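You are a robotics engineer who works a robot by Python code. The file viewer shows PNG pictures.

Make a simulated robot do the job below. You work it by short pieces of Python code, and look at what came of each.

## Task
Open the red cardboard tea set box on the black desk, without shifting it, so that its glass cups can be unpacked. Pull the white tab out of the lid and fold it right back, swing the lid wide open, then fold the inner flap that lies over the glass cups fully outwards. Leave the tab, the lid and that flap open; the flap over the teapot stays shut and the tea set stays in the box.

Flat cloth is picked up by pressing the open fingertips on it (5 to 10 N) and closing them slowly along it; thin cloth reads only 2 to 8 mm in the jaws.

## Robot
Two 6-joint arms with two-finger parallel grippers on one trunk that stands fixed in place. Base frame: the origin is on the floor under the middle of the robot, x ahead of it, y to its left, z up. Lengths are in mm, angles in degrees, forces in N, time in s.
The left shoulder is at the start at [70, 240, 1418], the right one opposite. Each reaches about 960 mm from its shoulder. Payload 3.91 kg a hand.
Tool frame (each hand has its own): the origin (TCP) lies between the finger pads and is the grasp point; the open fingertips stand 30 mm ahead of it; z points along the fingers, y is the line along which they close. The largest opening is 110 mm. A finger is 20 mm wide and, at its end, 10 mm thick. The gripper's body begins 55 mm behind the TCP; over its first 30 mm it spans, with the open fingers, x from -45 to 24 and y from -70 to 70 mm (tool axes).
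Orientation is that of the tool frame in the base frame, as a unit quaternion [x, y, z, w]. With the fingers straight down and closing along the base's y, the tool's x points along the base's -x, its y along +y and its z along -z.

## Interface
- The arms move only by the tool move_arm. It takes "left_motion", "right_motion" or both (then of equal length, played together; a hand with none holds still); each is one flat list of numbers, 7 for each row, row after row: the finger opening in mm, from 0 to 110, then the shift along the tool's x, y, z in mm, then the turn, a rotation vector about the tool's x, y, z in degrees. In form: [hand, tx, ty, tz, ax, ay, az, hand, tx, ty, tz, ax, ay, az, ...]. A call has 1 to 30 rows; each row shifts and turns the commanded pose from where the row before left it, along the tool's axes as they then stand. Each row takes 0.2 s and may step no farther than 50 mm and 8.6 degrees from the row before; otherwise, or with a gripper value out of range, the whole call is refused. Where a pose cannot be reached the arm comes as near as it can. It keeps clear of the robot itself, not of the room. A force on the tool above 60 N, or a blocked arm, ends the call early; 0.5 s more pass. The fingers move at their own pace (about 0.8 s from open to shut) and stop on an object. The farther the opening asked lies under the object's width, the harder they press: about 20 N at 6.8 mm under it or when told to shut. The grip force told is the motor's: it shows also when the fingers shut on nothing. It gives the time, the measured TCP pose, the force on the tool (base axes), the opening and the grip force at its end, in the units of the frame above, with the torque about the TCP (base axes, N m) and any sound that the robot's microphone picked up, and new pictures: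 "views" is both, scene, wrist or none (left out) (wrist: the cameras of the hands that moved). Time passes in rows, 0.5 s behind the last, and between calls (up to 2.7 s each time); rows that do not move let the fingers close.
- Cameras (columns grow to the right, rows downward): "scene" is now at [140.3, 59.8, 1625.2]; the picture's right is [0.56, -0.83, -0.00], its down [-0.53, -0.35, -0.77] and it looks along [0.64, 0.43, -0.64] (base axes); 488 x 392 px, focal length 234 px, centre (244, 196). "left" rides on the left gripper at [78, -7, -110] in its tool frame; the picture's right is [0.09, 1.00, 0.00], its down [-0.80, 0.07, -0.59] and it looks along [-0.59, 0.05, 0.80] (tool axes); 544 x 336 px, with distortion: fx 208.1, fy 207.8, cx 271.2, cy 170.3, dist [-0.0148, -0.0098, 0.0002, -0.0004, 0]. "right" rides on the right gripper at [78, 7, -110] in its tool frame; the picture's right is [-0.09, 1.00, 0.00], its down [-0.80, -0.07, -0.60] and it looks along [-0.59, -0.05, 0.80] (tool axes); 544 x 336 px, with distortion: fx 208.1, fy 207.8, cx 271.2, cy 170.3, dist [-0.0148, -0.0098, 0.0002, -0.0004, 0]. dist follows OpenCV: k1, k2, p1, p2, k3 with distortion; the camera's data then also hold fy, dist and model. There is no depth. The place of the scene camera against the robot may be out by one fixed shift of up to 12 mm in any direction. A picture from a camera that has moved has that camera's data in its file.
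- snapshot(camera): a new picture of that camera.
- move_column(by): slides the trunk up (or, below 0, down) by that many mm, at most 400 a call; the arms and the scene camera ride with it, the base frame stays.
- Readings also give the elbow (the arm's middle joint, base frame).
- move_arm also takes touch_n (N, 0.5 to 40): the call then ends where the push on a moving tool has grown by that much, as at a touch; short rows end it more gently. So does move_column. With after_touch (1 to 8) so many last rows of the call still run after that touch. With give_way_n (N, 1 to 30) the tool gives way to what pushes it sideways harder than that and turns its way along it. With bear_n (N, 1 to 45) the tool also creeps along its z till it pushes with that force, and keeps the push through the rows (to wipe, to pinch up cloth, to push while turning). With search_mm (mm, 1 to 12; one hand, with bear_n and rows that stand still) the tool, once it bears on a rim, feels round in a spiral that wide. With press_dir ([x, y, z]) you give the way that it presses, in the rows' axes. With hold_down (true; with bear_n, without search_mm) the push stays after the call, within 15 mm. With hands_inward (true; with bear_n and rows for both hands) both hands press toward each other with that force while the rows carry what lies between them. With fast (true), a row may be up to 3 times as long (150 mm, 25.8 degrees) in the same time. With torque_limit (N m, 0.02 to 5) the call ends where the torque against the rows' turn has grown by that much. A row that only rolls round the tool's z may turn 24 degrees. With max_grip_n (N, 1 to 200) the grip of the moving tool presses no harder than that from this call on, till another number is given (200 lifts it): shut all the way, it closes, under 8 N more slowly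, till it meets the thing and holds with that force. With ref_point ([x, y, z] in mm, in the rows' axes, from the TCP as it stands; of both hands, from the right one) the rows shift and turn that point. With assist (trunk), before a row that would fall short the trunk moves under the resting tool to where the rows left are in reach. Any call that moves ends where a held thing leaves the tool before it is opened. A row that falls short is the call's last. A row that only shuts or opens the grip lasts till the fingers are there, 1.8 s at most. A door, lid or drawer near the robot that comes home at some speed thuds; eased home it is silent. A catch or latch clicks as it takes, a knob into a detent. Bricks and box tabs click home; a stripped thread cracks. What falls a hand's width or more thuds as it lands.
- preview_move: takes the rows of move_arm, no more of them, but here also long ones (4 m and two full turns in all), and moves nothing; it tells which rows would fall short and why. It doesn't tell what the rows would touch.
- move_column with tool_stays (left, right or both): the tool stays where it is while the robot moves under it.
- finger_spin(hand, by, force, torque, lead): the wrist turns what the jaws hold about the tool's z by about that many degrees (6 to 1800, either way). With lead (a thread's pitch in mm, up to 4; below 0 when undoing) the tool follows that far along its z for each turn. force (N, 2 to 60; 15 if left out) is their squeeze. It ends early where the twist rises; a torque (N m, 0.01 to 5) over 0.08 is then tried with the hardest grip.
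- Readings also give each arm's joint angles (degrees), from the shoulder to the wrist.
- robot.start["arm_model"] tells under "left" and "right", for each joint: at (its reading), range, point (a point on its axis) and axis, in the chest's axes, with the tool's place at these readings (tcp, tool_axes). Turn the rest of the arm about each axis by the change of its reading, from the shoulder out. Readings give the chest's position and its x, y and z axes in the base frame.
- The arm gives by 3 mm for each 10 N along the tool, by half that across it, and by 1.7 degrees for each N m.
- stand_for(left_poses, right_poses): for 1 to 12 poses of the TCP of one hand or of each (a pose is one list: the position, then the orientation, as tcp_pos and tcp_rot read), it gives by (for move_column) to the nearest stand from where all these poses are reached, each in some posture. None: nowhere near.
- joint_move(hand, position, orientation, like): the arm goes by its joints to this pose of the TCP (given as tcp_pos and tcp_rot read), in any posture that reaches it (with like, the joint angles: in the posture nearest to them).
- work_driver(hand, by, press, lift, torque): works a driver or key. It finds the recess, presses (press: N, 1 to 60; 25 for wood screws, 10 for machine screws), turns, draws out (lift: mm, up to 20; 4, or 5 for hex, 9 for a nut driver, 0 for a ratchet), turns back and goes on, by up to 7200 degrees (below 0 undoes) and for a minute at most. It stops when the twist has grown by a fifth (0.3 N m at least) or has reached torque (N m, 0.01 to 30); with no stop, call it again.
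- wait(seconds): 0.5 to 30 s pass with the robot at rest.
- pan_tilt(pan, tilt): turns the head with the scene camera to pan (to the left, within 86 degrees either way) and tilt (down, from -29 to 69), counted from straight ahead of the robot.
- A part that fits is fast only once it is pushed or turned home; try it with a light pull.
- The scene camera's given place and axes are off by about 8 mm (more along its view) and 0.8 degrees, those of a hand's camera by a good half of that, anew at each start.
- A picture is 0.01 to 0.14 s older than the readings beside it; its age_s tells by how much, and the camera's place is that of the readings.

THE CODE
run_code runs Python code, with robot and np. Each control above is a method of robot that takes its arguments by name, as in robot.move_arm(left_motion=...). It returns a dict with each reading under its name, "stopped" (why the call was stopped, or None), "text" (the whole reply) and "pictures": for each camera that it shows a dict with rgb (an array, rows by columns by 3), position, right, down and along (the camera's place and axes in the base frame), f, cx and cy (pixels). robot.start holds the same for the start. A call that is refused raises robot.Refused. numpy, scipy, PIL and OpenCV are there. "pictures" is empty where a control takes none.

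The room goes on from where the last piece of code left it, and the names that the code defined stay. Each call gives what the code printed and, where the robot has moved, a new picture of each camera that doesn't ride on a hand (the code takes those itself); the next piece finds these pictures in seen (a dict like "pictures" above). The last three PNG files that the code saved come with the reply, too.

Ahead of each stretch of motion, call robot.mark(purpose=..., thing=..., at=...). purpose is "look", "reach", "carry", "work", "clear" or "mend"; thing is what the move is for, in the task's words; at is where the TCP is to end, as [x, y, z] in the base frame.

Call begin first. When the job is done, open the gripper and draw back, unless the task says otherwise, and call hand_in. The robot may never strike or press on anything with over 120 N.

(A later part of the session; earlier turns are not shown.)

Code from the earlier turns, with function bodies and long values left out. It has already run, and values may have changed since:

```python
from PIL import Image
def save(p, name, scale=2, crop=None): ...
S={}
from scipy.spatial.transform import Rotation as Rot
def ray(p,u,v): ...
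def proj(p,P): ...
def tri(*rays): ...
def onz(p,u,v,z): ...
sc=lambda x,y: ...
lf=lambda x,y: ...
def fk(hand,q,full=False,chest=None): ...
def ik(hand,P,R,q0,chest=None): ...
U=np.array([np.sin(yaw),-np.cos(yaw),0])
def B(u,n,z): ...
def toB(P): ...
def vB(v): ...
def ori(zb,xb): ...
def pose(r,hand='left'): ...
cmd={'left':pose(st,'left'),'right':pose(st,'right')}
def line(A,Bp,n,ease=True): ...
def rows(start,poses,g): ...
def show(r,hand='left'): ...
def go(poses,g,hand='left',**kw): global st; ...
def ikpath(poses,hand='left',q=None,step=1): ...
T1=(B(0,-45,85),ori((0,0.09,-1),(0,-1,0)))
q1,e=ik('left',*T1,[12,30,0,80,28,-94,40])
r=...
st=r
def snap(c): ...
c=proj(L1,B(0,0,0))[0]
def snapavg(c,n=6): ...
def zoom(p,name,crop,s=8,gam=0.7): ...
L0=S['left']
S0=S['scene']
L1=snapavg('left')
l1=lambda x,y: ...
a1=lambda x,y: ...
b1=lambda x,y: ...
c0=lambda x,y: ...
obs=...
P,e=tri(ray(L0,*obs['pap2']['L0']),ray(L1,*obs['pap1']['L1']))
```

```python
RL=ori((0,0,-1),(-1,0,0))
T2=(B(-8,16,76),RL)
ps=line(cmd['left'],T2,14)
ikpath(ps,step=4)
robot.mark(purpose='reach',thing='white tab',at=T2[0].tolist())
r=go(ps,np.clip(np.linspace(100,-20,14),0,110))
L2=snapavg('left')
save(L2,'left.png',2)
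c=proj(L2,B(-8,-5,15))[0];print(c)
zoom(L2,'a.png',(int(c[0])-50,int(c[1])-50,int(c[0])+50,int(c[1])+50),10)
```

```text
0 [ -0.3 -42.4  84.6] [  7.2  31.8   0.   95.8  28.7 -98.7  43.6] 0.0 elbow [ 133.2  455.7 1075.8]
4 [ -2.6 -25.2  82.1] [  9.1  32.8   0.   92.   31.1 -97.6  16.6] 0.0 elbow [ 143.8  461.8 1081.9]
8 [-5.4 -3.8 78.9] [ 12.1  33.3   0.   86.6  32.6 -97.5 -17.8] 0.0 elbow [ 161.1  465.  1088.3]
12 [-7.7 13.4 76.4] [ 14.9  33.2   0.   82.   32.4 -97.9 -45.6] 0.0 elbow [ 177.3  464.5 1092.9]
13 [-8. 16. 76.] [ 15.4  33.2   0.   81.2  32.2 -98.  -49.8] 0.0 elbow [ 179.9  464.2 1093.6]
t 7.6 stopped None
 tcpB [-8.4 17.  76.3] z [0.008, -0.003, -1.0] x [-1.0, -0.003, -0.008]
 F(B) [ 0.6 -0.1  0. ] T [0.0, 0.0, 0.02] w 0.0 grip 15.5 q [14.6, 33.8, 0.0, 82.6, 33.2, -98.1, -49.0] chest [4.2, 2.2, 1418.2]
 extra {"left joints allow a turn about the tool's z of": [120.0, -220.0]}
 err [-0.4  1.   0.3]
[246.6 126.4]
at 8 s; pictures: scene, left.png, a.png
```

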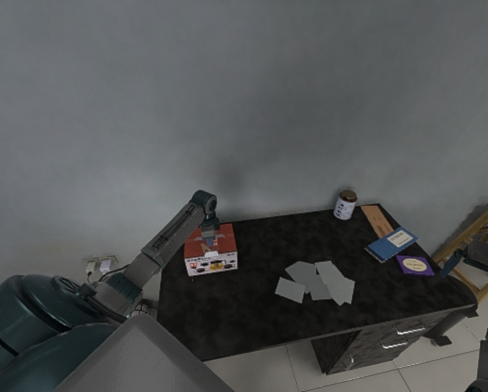

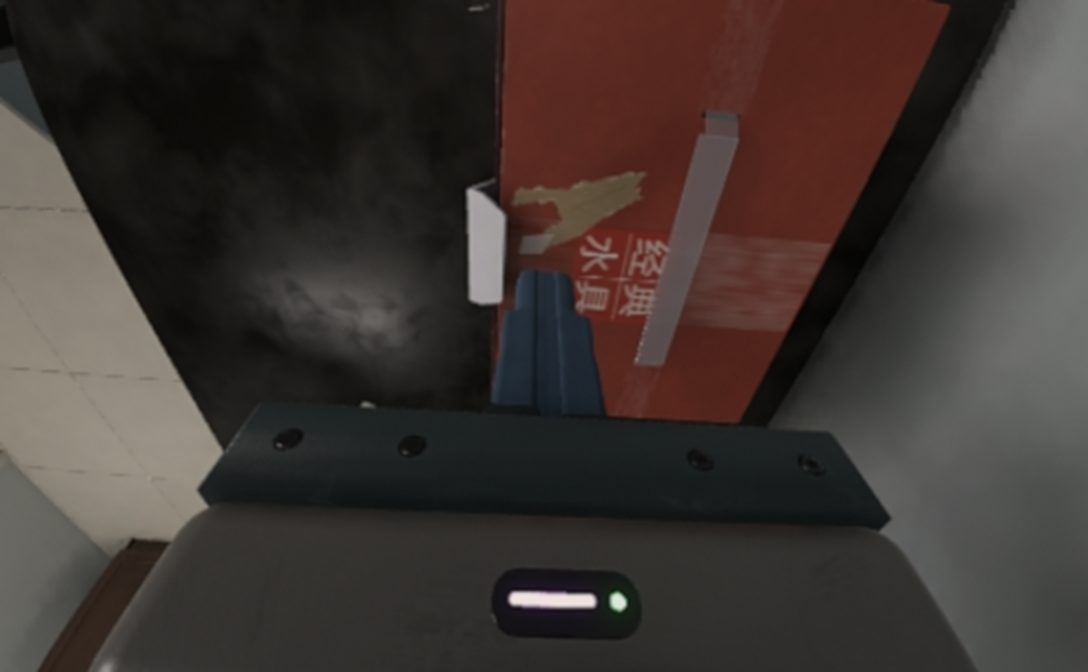

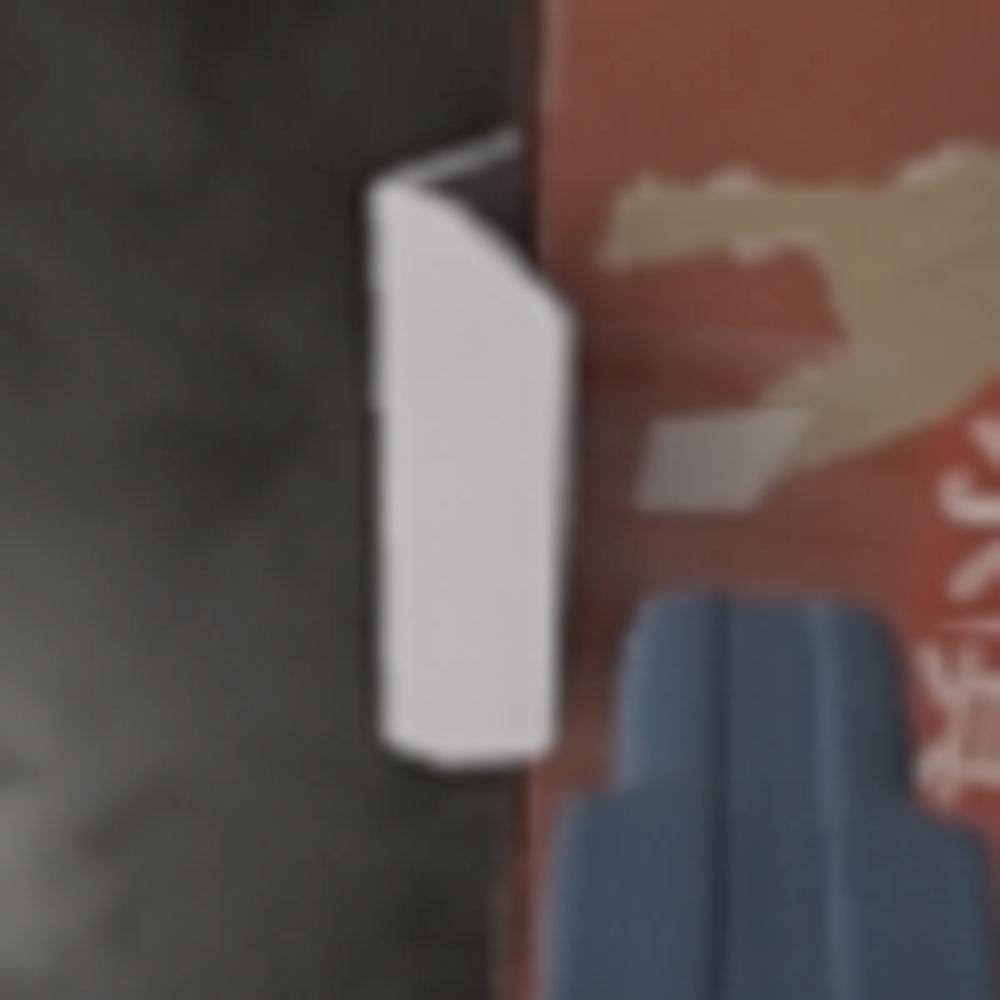

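```python
zoom(L2,'b.png',(300,40,400,200),7)
zoom(L2,'c.png',(230,0,490,130),5)
print(r['text'])
print('tip proj',proj(L2,[cmd['left'][0]+RL@np.array(v) for v in [(10,10,30),(10,-10,30),(10,0,30),(0,0,30)]]))
P,R=pose(r);print(proj(L2,[P+R@np.array(v) for v in [(10,10,30),(10,-10,30),(10,0,30),(0,0,30)]]))
print(R.T@(L2['position']-P), np.round(R.T@L2['along'],3).tolist())
P,R=pose(robot.start);print(R.T@(L0['position']-P), np.round(R.T@L0['along'],3).tolist())
```

```text
t: 7.6
left_tcp_pos: [537.1, 506.0, 937.3]
left_tcp_rot: [0.381, 0.924, -0.003, 0.003]
left_wrist_force: [0.3, -0.5, 0.0]
left_wrist_torque: [0.0, 0.0, 0.02]
left_gripper_width: 0.0
left_grasp_force: 15.5
left_joint angles: [14.6, 33.8, 0.0, 82.6, 33.2, -98.1, -49.0]
left_elbow: [176.0, 466.5, 1093.5]
right_tcp_pos: [723.7, -238.7, 1102.9]
right_tcp_rot: [0.0, 1.0, -0.001, 0.0]
right_wrist_force: [0.0, -1.0, -0.9]
right_wrist_torque: [-0.02, 0.0, 0.0]
right_gripper_width: 110.0
right_grasp_force: 0.1
right_joint angles: [47.7, 0.0, 0.0, 67.9, -0.1, -115.6, -0.1]
right_elbow: [390.5, -239.0, 1156.4]
left joints allow a turn about the tool's z of: [120.0, -220.0]
trunk travel left (down, up): [-913.0, 27.0]
chest position: [4.2, 2.2, 1418.2]
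chest axes: [[1.0, 0.0, -0.0033], [0.0, 1.0, -0.0011], [0.0033, 0.0011, 1.0]]
head pan, tilt: [33.9, 39.3]
tip proj [[284.7 135.3]
 [257.8 133.1]
 [271.3 134.2]
 [270.1 145.9]]
[[285.9 135.3]
 [259.  133.1]
 [272.5 134.2]
 [271.3 146. ]]
[  79.1   -7.3 -109.8] [-0.589, 0.053, 0.806]
[  76.5   -5.5 -112.2] [-0.591, 0.052, 0.805]
at 8 s; pictures: b.png, c.png
```

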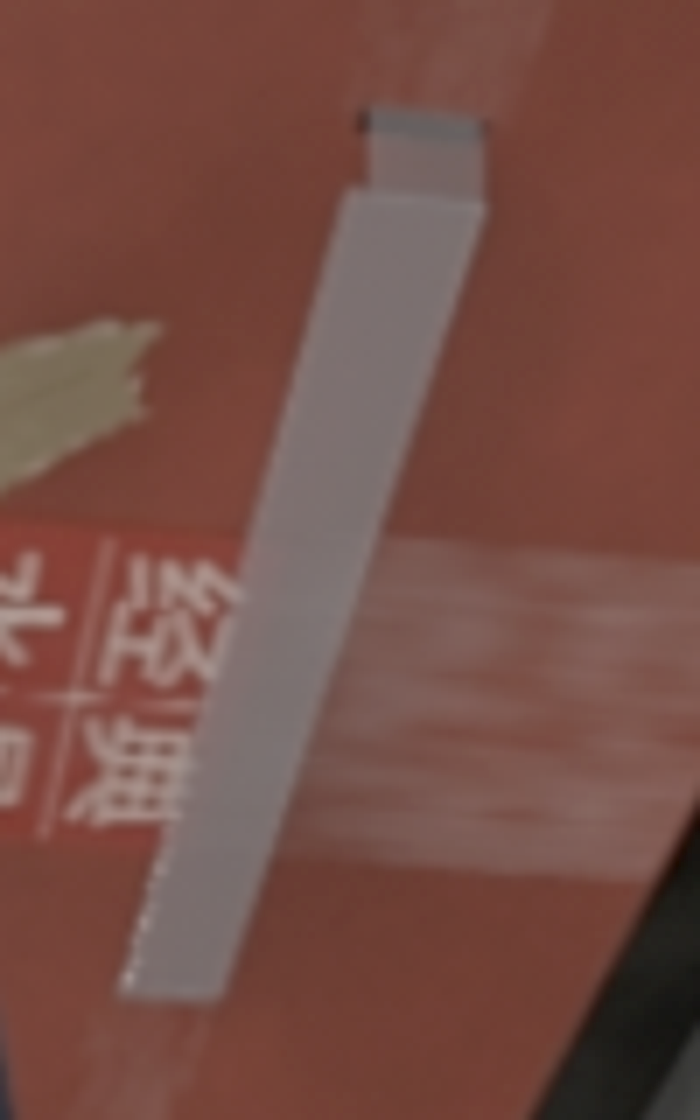

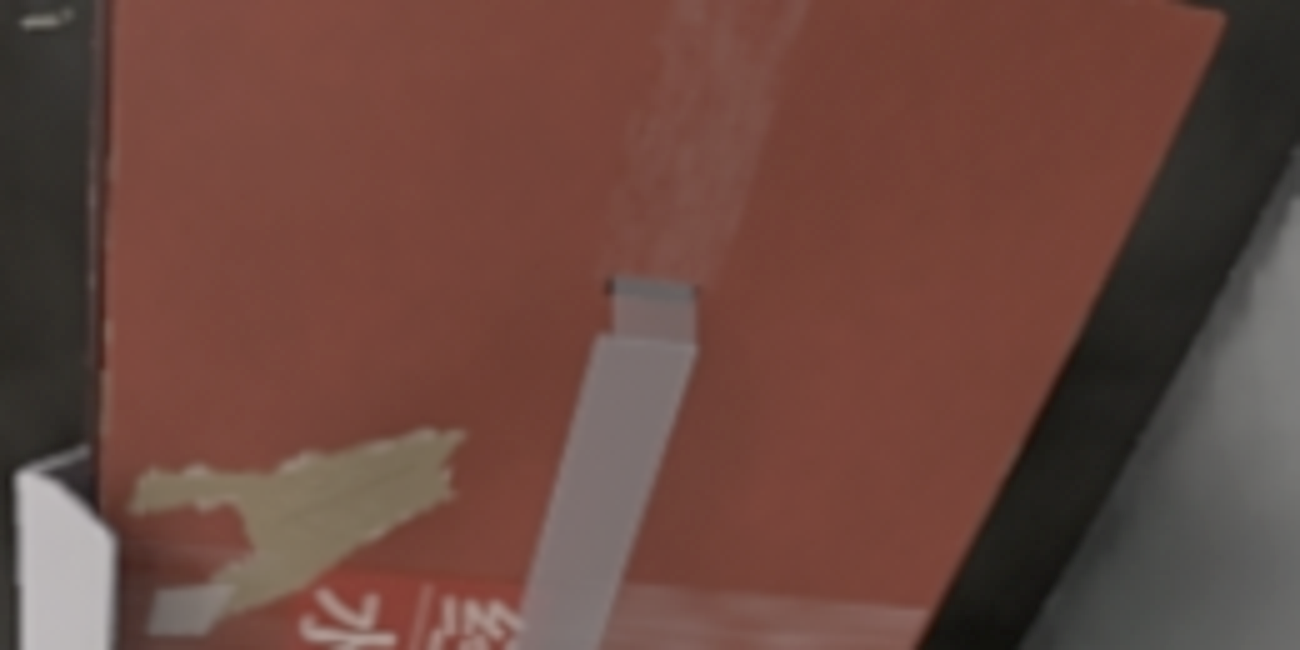

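```python
a2=lambda x,y:(196+x/10-.5,76+y/10-.5)
b2=lambda x,y:(300+x/7-.5,40+y/7-.5)
c2=lambda x,y:(230+x/5-.5,y/5-.5)
C={'L0':L0,'L1':L1,'L2':L2,'S0':S0}
obs['tabL']['L2']=a2(368,185);obs['tabR']['L2']=a2(383,745);obs['tabL2']['L2']=a2(575,312);obs['tabR2']['L2']=a2(553,755)
obs['torn1']['L2']=c2(468,432);obs['torn2']['L2']=c2(457,495)
obs['hL']['L2']=b2(362,120)
obs['BL']['L2']=c2(1228,14)
obs['scr']['L2']=c2(48,20)
obs['sLf']={'L1':a1(822,724),'L2':b2(345,188)}
obs['sRf']={'L1':a1(292,697),'L2':b2(118,995)}
obs['tp1']={'L1':a1(583,505),'L2':a2(757,510)}
obs['tp2']={'L1':a1(636,502),'L2':a2(812,410)}
obs['ch']={'L1':a1(523,640),'L2':b2(78,695)}
del obs['pap1'],obs['pap2']
for k,o in obs.items():
    ks=[c for c in o if c!='S0']
    if len(ks)>1:
        P,e=tri(*[ray(C[c],*o[c]) for c in ks]);s=''
        if 'L1' in o and 'L2' in o:
            P2,e2=tri(*[ray(C[c],*o[c]) for c in ['L1','L2']]); s=(toB(P2),e2)
        print(k,toB(P),e,s)
def onplane(p,uv,axis,val):
    o,d=ray(p,*uv);o=toB(o);d=vB(d);return o+d*(val-o[axis])/d[axis]
for u in (-34,-35,-36): print('hinge',onplane(L2,a2(518,135),0,u), onplane(L2,a2(368,185),0,u))
for z in (12,16,20): print([onplane(L2,b2(*x),2,z) for x in [(345,188),(487,202),(118,995),(222,1000)]])
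for k in ['FL','FR','BR','BL']: print(k,onplane(L0,obs[k]['L0'],2,12))
```

```text
FL [-113.8   -3.6   10.5] [0.2, 0.2] 
BL [-113.1  145.    12.1] [0.4, 0.4] 
FLb [-112.4   -7.9 -108.4] [0.7, 0.7] 
FRb [ 91.8  -9.3 -97.6] [2.8, 2.8] 
tabL [-35.2 -17.1  14.7] [0.2, 0.1, 0.0] (array([-35.1, -17.1,  14.8]), [0.1, 0.1])
tabR [ 18.4 -17.4  14.8] [1.4, 0.6, 0.9] (array([ 18. , -16.7,  14.5]), [0.2, 0.2])
tabL2 [-29.5  -0.   23. ] [0.5, 0.2, 0.6] (array([-29.5,   0.2,  23. ]), [0.3, 0.3])
tabR2 [13.1  0.  23.2] [1.9, 1.1, 0.9] (array([12.1, -0.1, 23.1]), [0.1, 0.1])
torn1 [-47.8  53.1  14.2] [1.2, 0.8, 1.3] (array([-48.2,  54.2,  13.1]), [0.8, 0.8])
torn2 [-37.2  54.6  13.1] [0.8, 0.1, 0.7] (array([-37.4,  55.4,  12.5]), [0.0, 0.0])
hL [-70.3  70.9  13.9] [0.8, 0.3, 0.6] (array([-70.3,  70.1,  14.4]), [0.0, 0.0])
hR [49.8 69.7 16.6] [0.5, 0.5] 
scr [ -97.1  -27.5 -108.4] [0.9, 0.9, 0.6] (array([ -97.2,  -27. , -108.5]), [0.6, 0.6])
sLf [-65.2  67.3  21.8] [0.5, 0.5] (array([-65.2,  67.3,  21.8]), [0.5, 0.5])
sRf [43.9 68.1 21.9] [0.4, 0.4] (array([43.9, 68.1, 21.9]), [0.4, 0.4])
tp1 [-10.3  16.6  15.8] [0.1, 0.1] (array([-10.3,  16.6,  15.8]), [0.1, 0.1])
tp2 [-19.5  19.9  11.4] [1.5, 1.5] (array([-19.5,  19.9,  11.4]), [1.5, 1.5])
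ch [-1.8 53.4 16.2] [0.2, 0.2] (array([-1.8, 53.4, 16.2]), [0.2, 0.2])
hinge [-34.   -7.   -6.9] [-34.  -17.7  11.1]
hinge [-35.   -6.7  -3.4] [-35.  -17.2  14.3]
hinge [-36.   -6.4   0.2] [-36.  -16.7  17.6]
[array([-63.3,  71.1,  12. ]), array([-63.5,  87.1,  12. ]), array([51.4, 71.3, 12. ]), array([50.9, 87.7, 12. ])]
[array([-63.9,  69.7,  16. ]), array([-64.1,  85.3,  16. ]), array([48.2, 69.9, 16. ]), array([47.7, 85.9, 16. ])]
[array([-64.5,  68.3,  20. ]), array([-64.7,  83.6,  20. ]), array([44.9, 68.5, 20. ]), array([44.5, 84.1, 20. ])]
FL [-113.8   -3.7   12. ]
FR [93.1 -4.8 12. ]
BR [ 94.7 147.8  12. ]
BL [-113.4  144.8   12. ]
at 8 s; pictures: none, as the robot has not moved
```

```python
from PIL import ImageDraw
def overlay(p,name,crop,s,lines,gam=.7):
    zoom(p,name,crop,s,gam); im=Image.open(name); d=ImageDraw.Draw(im)
    for ln in lines:
        uv=(proj(p,ln)+.5-np.array(crop[:2]))*s
        d.line([tuple(x) for x in uv],fill=(0,255,0),width=1)
    im.save(name)
P=B(1.5,-45.2,85.6);R=ori((0.001,0.086,-0.996),(-0.002,-0.996,-0.086))
lines=[[P+R@np.array(v) for v in [(10,s*55,-40),(10,s*55,30),(-10,s*55,30),(-10,s*55,-40)]] for s in (1,-1)]
overlay(L1,'a.png',(150,110,400,230),5,lines)
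```

```text
at 8 s; pictures: a.png
```

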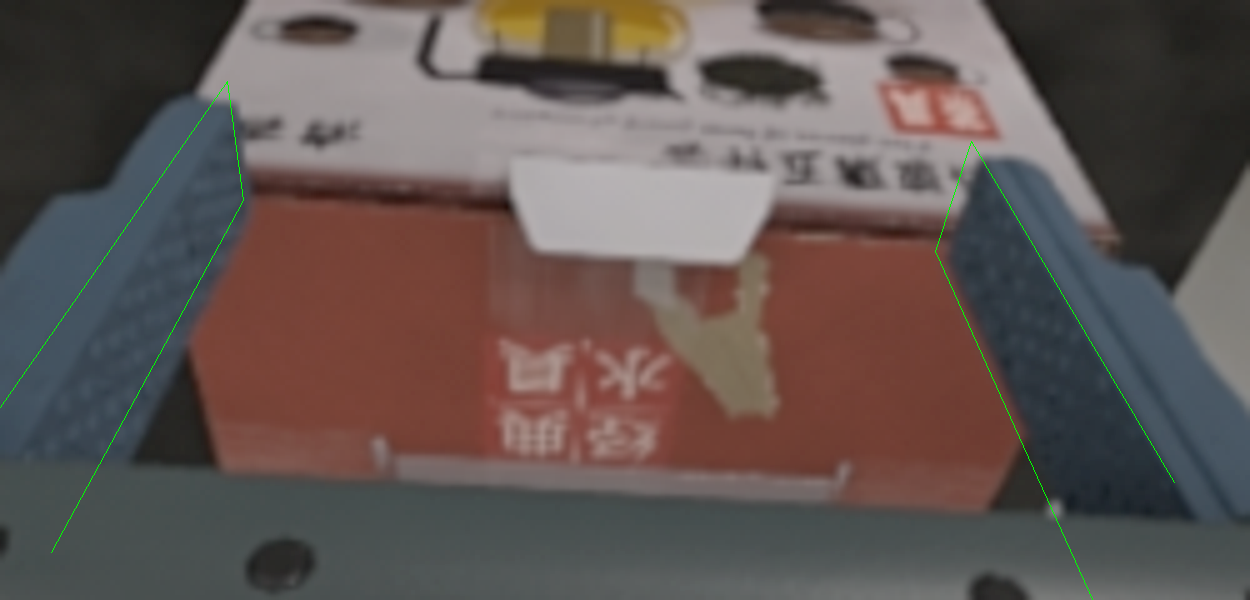

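```python
def tipP(u,n,z,R): return (B(u,n,z)-30*R[:,2],R)
path=[(15.5,41),(15,36),(14.5,31),(14,26),(13.5,22),(12.5,19),(10.5,17.5),(8,17),(5,17),(2,17),(-1,17),(-4.5,17),(-8,17),(-11.5,17),(-15,17),(-18.5,16.5),(-21.5,15),(-24,13),(-26,10.5),(-27.5,8)]
ps=[tipP(-8.5,n,z,RL) for n,z in path]
robot.mark(purpose='work',thing='white tab',at=ps[-1][0].tolist())
r=go(ps,0,touch_n=3.5)
L3=snapavg('left')
save(L3,'left.png',2)
c=proj(L3,B(-8,-15,5))[0];print(c)
zoom(L3,'a.png',(int(c[0])-50,int(c[1])-50,int(c[0])+50,int(c[1])+50),10)
```

```text
t 12.3 stopped None
 tcpB [ -8.6 -27.3  38.6] z [0.006, 0.0, -1.0] x [-1.0, -0.006, -0.006]
 F(B) [-0.1  0.4 -0.4] T [0.0, 0.0, 0.01] w 0.0 grip 16.1 q [8.6, 31.1, 0.0, 86.3, 31.0, -95.1, -46.6] chest [3.9, 1.8, 1418.2]
 extra {"left joints allow a turn about the tool's z of": [120.0, -220.0]}
 err [-0.1  0.2  0.6]
[286.6 144.9]
at 12 s; pictures: scene, left.png, a.png
```

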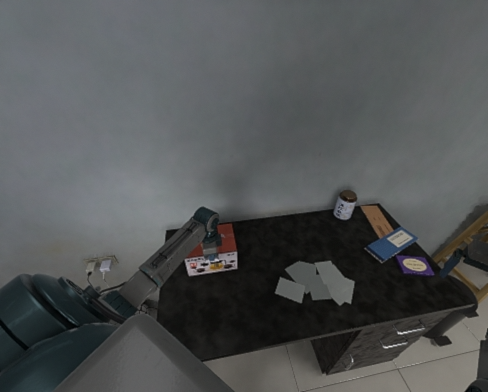

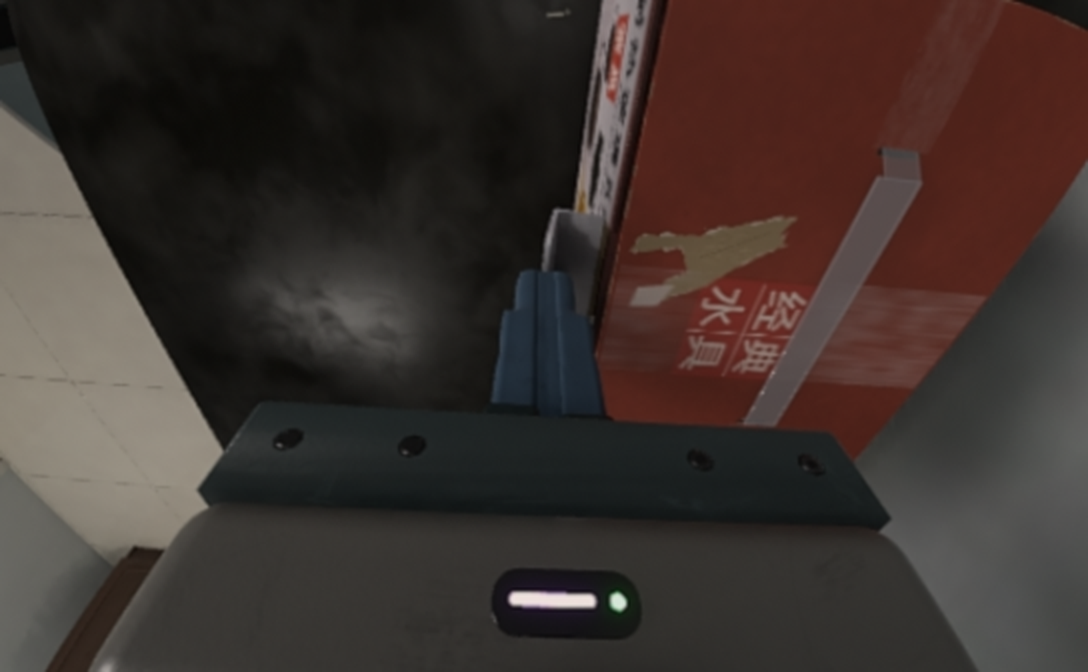

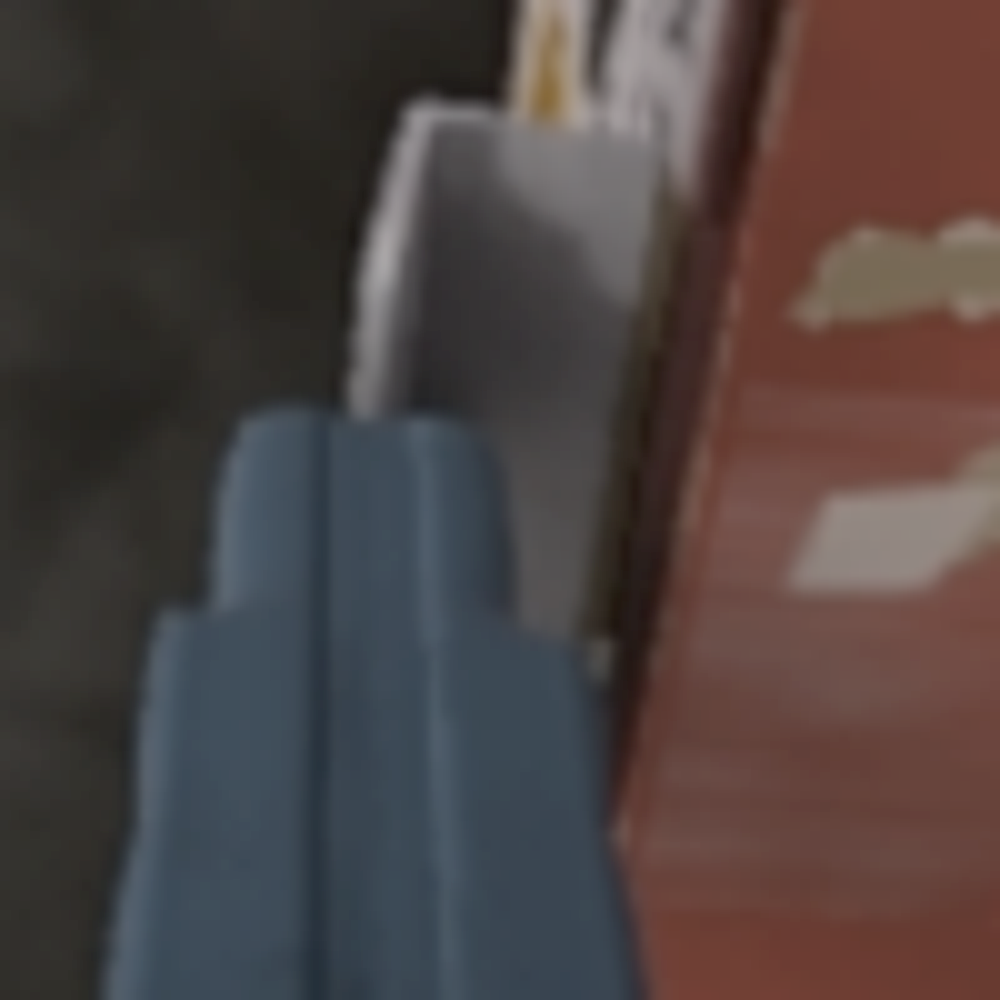

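```python
a3=lambda x,y:(236+x/10-.5,94+y/10-.5)
C['L3']=L3
print('elbow',onplane(L3,a3(410,100),0,-35.2),'hinge',onplane(L3,a3(665,135),0,-35.2),'tip',onplane(L3,a3(365,270),0,-29.5))
h=lambda x,y:(x/2-.5,y/2-.5)
for k,uv in [('torn1',h(797,218)),('hL',h(880,150)),('sLf',h(877,177)),('scr',h(557,14))]:
    obs[k]['L3']=uv
    P,e=tri(*[ray(C[c],*obs[k][c]) for c in obs[k] if c!='S0']);print(k,toB(P),e)
```

```text
elbow [-35.2 -25.6  -8.9] hinge [-35.2  -6.3  -6.3] tip [-29.5 -28.5  10.5]
torn1 [-47.7  53.   14.4] [1.2, 0.9, 1.3, 0.2]
hL [-70.3  70.9  13.4] [0.9, 0.4, 0.5, 0.7]
sLf [-64.9  67.   22. ] [0.7, 0.6, 0.6]
scr [ -97.2  -27.8 -108.1] [0.6, 1.2, 0.8, 0.9]
at 12 s; pictures: none, as the robot has not moved
```

```python
zs=[5.5,3,.5,-2,-4,-6,-8,-10,-11.5,-13,-14.5,-16,-17.5,-19,-20.5,-22,-23]
ns=np.interp(zs,[-23,-16,-10,-4,2,8],[-27.5,-29.5,-31,-31.3,-30.3,-27.5])
ps=[tipP(-8.5,n,z,RL) for n,z in zip(ns,zs)]
robot.mark(purpose='work',thing='white tab',at=ps[-1][0].tolist())
r=go(ps,0,touch_n=2.5)
L4=snapavg('left')
save(L4,'left.png',2)
zoom(L4,'a.png',(236,80,336,180),10)
```

```text
t 16.1 stopped None
 tcpB [ -7.8 -26.8   8. ] z [0.004, 0.002, -1.0] x [-1.0, -0.004, -0.004]
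 F(B) [-0.   0.7  2. ] T [0.01, 0.05, -0.01] w 0.0 grip 15.8 q [8.5, 29.3, 0.0, 82.3, 29.1, -91.4, -48.5] chest [3.9, 1.8, 1418.2]
 extra {"left joints allow a turn about the tool's z of": [120.0, -220.0]}
 err [0.7 0.7 1. ]
at 16 s; pictures: scene, left.png, a.png
```

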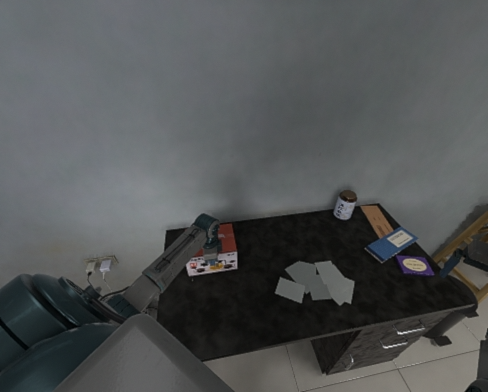

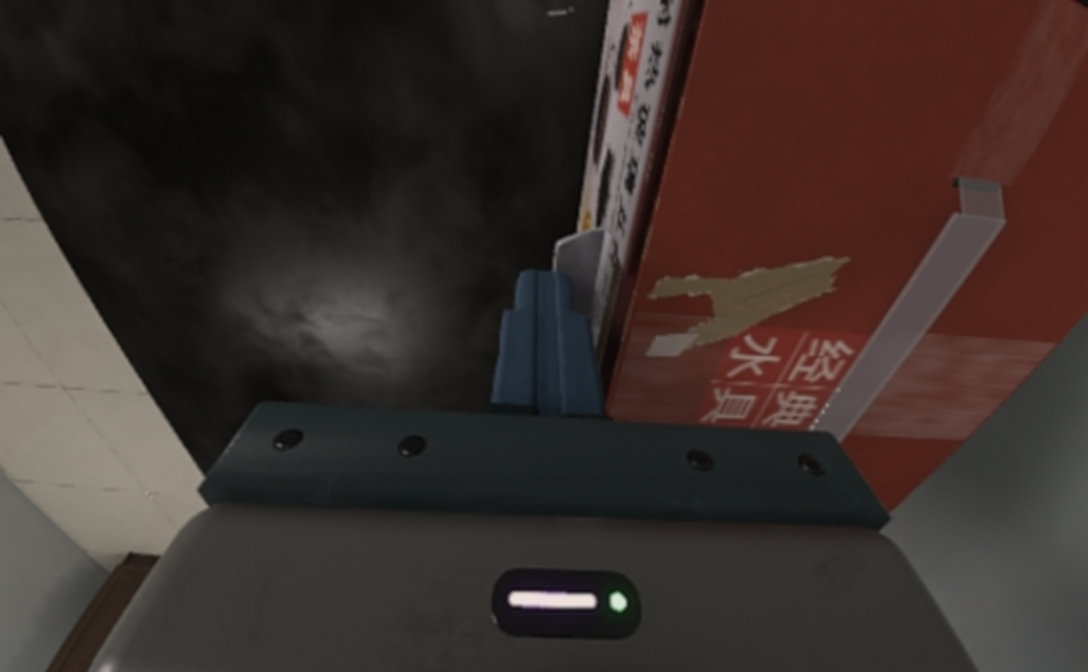

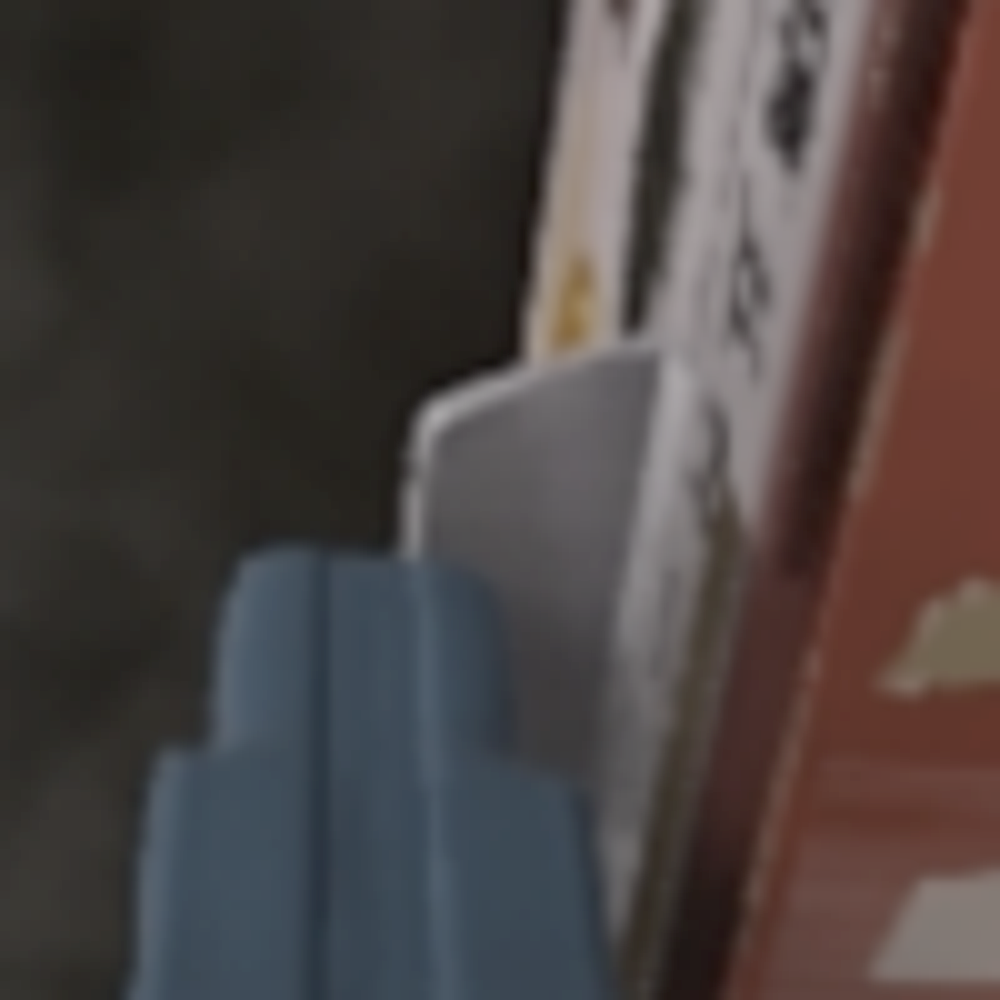

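```python
a4=lambda x,y:(236+x/10-.5,80+y/10-.5)
C['L4']=L4
print('elbow',onplane(L4,a4(655,345),0,-35.2),'hinge',onplane(L4,a4(722,500),0,-35.2),'tip',onplane(L4,a4(418,410),0,-29.5))
for k,uv in [('torn1',h(850,260)),('hL',h(955,180)),('sLf',h(953,213)),('scr',h(560,12))]:
    obs[k]['L4']=uv
    P,e=tri(*[ray(C[c],*obs[k][c]) for c in obs[k] if c!='S0']);print(k,toB(P),e)
P,e=tri(ray(L2,*b2(487,202)),ray(L3,*h(922,182)),ray(L4,*h(1005,219)));print('sLb',toB(P),e)
HN,HZ=146.5,12.0
def lidrot(pose_,a,b=None):
    b=a if b is None else b
    Ra=Rot.from_rotvec(-U*np.radians(a)).as_matrix();Rb=Rot.from_rotvec(-U*np.radians(b)).as_matrix()
    H=B(0,HN,HZ); piv=pose_[0]+pose_[1][:,2]*24
    p2=H+Ra@(piv-H); R2=Rb@pose_[1]
    return (p2-24*R2[:,2],R2)
G=tipP(-10,75.2,15.5,RL)
for dz in [0,-50,-100]:
    q=st['left_joint angles']
    for a in [0,10,20,25,30,35]:
        pz=lidrot(G,a); q,e=ik('left',*pz,q,np.array(st['chest position'])+[0,0,dz]); print(dz,a,toB(pz[0]),q,round(e,1))
```

```text
elbow [-35.2  -8.8 -18.3] hinge [-35.2  -7.6   5.5] tip [-29.5 -24.5 -17.1]
torn1 [-47.5  52.6  15.5] [0.9, 1.3, 1.6, 0.3, 1.5]
hL [-70.   70.7  13.8] [1.0, 0.5, 0.4, 0.8, 1.0]
sLf [-64.5  66.5  22.7] [0.9, 0.9, 0.3, 1.2]
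scr [ -96.9  -27.8 -107.9] [0.7, 1.0, 1.0, 1.0, 1.1]
sLb [-64.1  82.9  20.9] [0.7, 0.5, 1.0]
0 0 [-10.   75.2  45.5] [ 23.8  31.7   0.   63.7  28.7 -91.  -58.5] 0.0
0 10 [-10.   82.1  57.4] [ 31.   31.7   0.   53.4  31.3 -97.8 -63. ] 0.0
0 20 [-10.   91.   67.9] [  40.6   31.2    0.    38.    30.5 -102.3  -68.9] 0.0
0 25 [-10.   96.   72.5] [  47.9   30.7    0.    25.3   27.7 -102.2  -73.1] 0.0
0 30 [-10.  101.5  76.7] [ 58.7  30.4   0.    6.   22.6 -97.1 -78.3] 5.8
0 35 [-10.  107.3  80.3] [ 59.   30.8   0.    6.   23.4 -99.  -78.4] 19.2
-50 0 [-10.   75.2  45.5] [ 24.1  34.1   0.   70.2  31.1 -97.4 -56. ] 0.0
-50 10 [-10.   82.1  57.4] [  30.9   33.9    0.    60.6   33.7 -104.4  -60.1] 0.0
-50 20 [-10.   91.   67.9] [  39.3   33.1    0.    47.3   33.3 -109.8  -65.2] 0.0
-50 25 [-10.   96.   72.5] [  44.6   32.6    0.    38.2   31.5 -111.3  -68.6] 0.0
-50 30 [-10.  101.5  76.7] [  52.2   31.9    0.    24.8   27.6 -110.7  -73. ] 0.0
-50 35 [-10.  107.3  80.3] [  62.7   31.6    0.     6.    21.7 -105.5  -78.1] 6.6
-100 0 [-10.   75.2  45.5] [  25.3   36.4    0.    75.5   33.5 -103.4  -53.8] 0.0
-100 10 [-10.   82.1  57.4] [  32.    35.9    0.    66.1   36.1 -110.4  -57.5] 0.0
-100 20 [-10.   91.   67.9] [  39.2   35.2    0.    54.4   36.6 -115.   -61.9] 4.6
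-100 25 [-10.   96.   72.5] [  43.5   34.8    0.    46.3   35.9 -115.   -64.8] 13.4
-100 30 [-10.  101.5  76.7] [  56.9   32.6    0.    22.9   25.9 -115.   -73.4] 13.8
-100 35 [-10.  107.3  80.3] [  62.    32.5    0.    14.1   23.1 -115.   -75.8] 3.1
at 16 s; pictures: none, as the robot has not moved
```

```python
path=[(-30,-17),(-32,-3),(-31,16),(-24,33),(-8,44),(14,49),(38,49),(58,46),(70,41),(75,35)]
ps=[tipP(-8.5-1.5*i/9,n,z,RL) for i,(n,z) in enumerate(path)]
robot.mark(purpose='reach',thing='lid',at=G[0].tolist())
r=go(ps,[0,0,0,0,12,24,32,32,32,32])
L5=snapavg('left');C['L5']=L5
save(L5,'left.png',2)
P,R=pose(r);w=r['left_gripper_width']/2
lines=[[P+R@np.array(v) for v in [(10,s*w,-40),(10,s*w,30),(-10,s*w,30),(-10,s*w,-40)]] for s in (1,-1)]
lines.append([B(-65,67.3,22),B(44,68,22),B(44,83.5,22),B(-65,82.8,22),B(-65,67.3,22)])
overlay(L5,'a.png',(120,40,330,210),6,lines)
```

```text
t 18.5 stopped None
 tcpB [-9.5 76.  64.4] z [0.002, -0.004, -1.0] x [-1.0, 0.003, -0.002]
 F(B) [-0.2  0.4 -0.2] T [-0.02, -0.02, -0.03] w 31.8 grip 0.2 q [23.1, 33.1, 0.0, 67.8, 30.3, -94.2, -57.0] chest [5.1, 1.9, 1417.9]
 extra {"left joints allow a turn about the tool's z of": [110.0, -230.0]}
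 err [ 0.5  1.  -0.6]
at 18 s; pictures: scene, left.png, a.png
```

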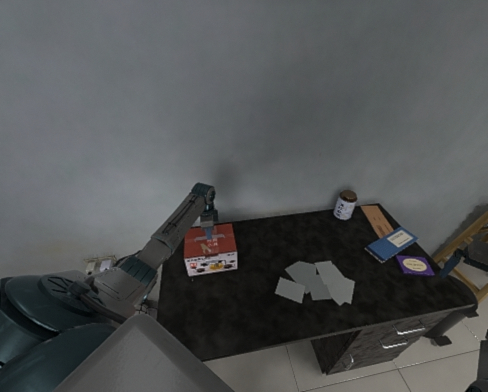

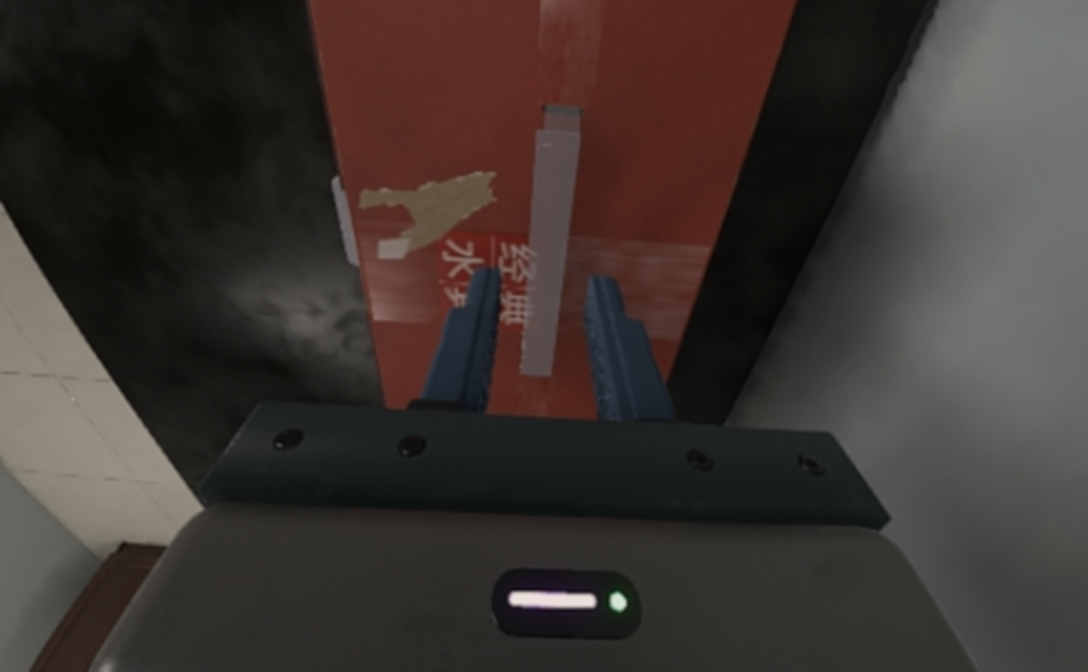

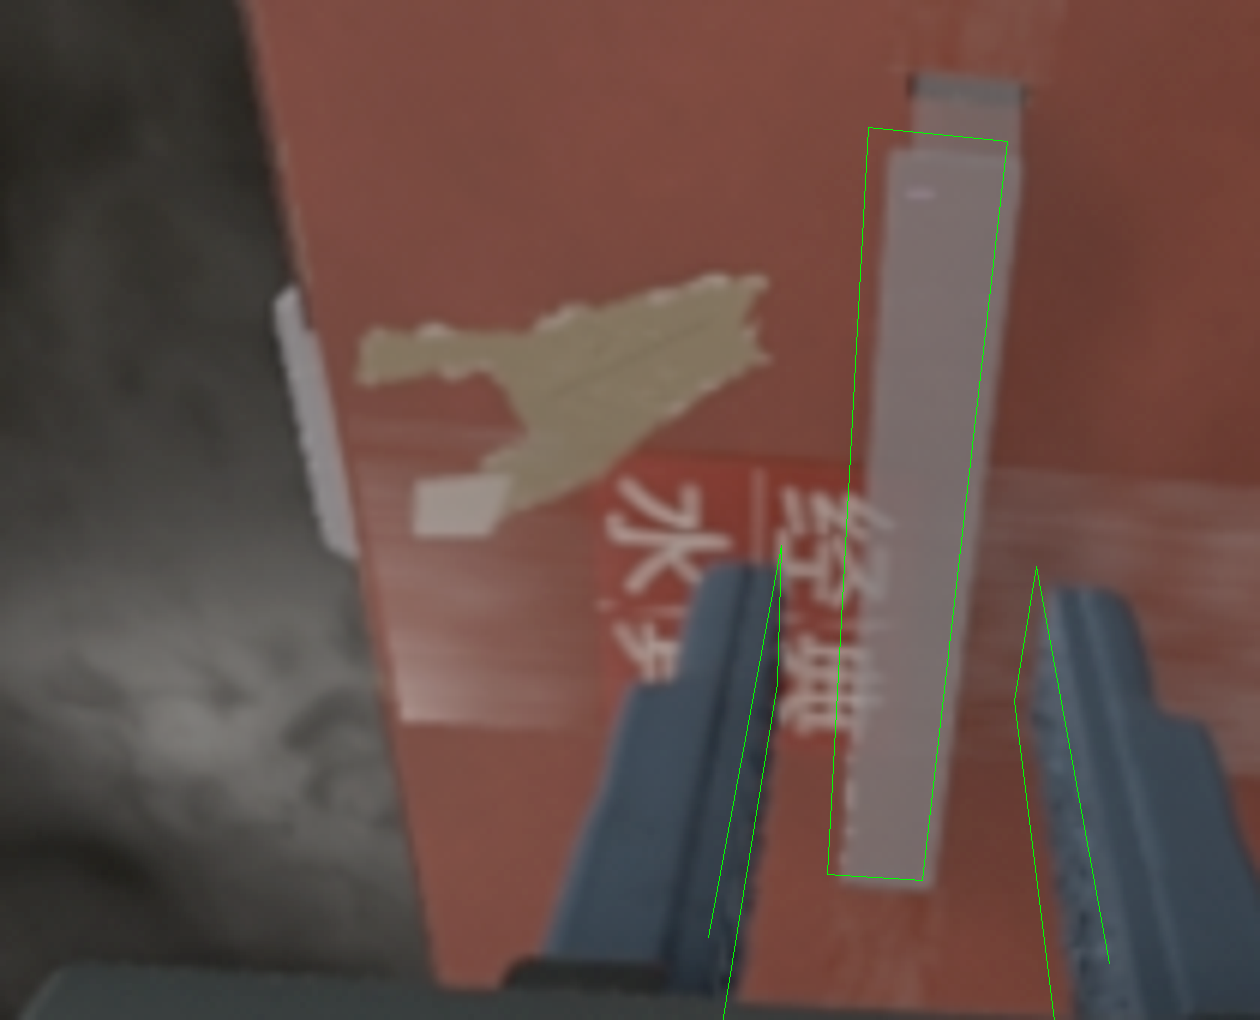

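```python
CAMP=np.array([79.1,-7.3,-109.8])
P2,R2=B(-8.4,17.0,76.3),ori((0.008,-0.003,-1.0),(-1.0,-0.003,-0.008))
CAMR={k:R2.T@L2[k] for k in ('right','down','along')}
def fixcam(p,r):
    P,R=pose(r);p=dict(p);p['position']=P+R@CAMP
    for k in CAMR:p[k]=R@CAMR[k]
    return p
L5=fixcam(L5,r);C['L5']=L5
ps=[tipP(-10,76.2,z,RL) for z in [30.5,26,22.5,20,18,16.5,15.3,14.3,13.5,12.7,12]]
r=go(ps,26,touch_n=2)
L6=fixcam(snapavg('left'),r);C['L6']=L6
zoom(L6,'a.png',(120,40,330,210),6)
```

```text
t 21.4 stopped stopped in row 11 (left hand): the force on the tool changed by as much as was asked; the commanded pose now lies on the row's line, as far along as the tool got
 tcpB [-11.   76.6  43.6] z [0.002, -0.004, -1.0] x [-1.0, 0.003, -0.002]
 F(B) [ 1.  -0.4  0.3] T [0.02, 0.04, -0.01] w 26.1 grip 0.0 q [23.4, 32.0, 0.0, 64.5, 29.3, -91.4, -58.3] chest [5.0, 1.8, 1417.8]
 extra {"left joints allow a turn about the tool's z of": [110.0, -230.0], 'stopped in row 11 (left hand)': "the force on the tool changed by as much as was asked; the commanded pose now lies on the row's line, as far along as the tool got"}
 err [-1.   0.4  1.6]
at 21 s; pictures: scene, a.png
```

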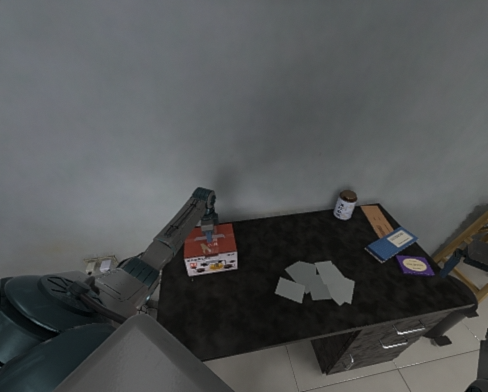

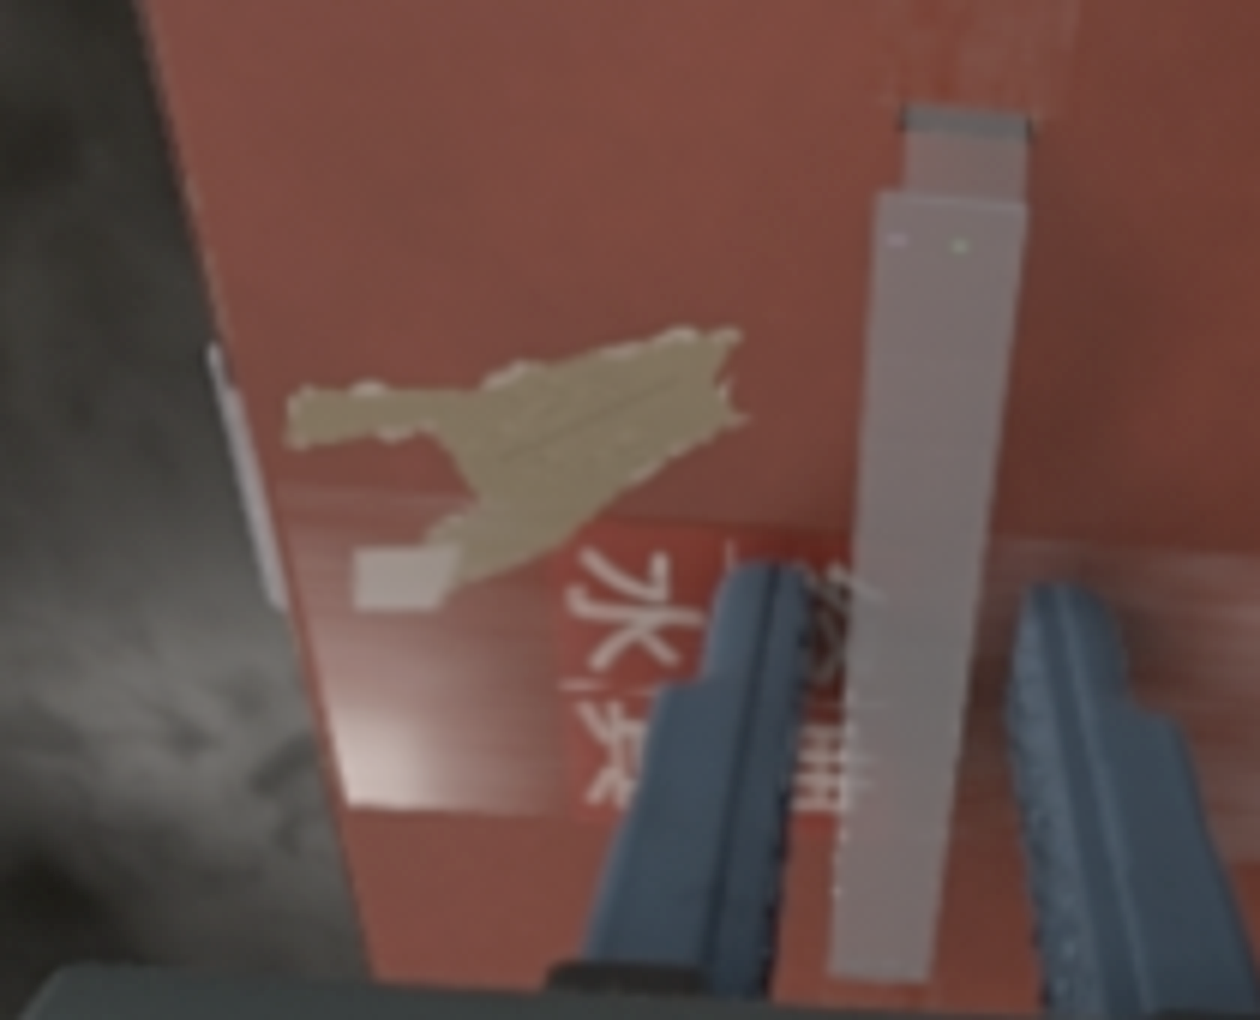

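```python
cmd['left']=tipP(-10,76.2,13.6,RL)
G=tipP(-10,76.4,15.3,RL)
r=go([G]*6,0,max_grip_n=7)
L7=fixcam(snapavg('left'),r);C['L7']=L7
zoom(L7,'a.png',(120,40,330,210),6)
save(L7,'left.png',2)
```

```text
t 22.9 stopped None
 tcpB [-9.  77.6 45.3] z [0.001, -0.002, -1.0] x [-1.0, 0.003, -0.001]
 F(B) [ 0.4 -1.2  0.4] T [-0.04, 0.02, 0.02] w 14.5 grip 5.4 q [23.2, 32.1, 0.0, 64.9, 29.3, -91.4, -58.1] chest [4.9, 1.7, 1417.9]
 extra {'left_mean force': [0.02, -0.25, -0.11], 'right_mean force': [0.04, 0.09, -0.04], "left joints allow a turn about the tool's z of": [110.0, -230.0]}
 err [1.  1.2 0. ]
at 23 s; pictures: scene, a.png, left.png
```

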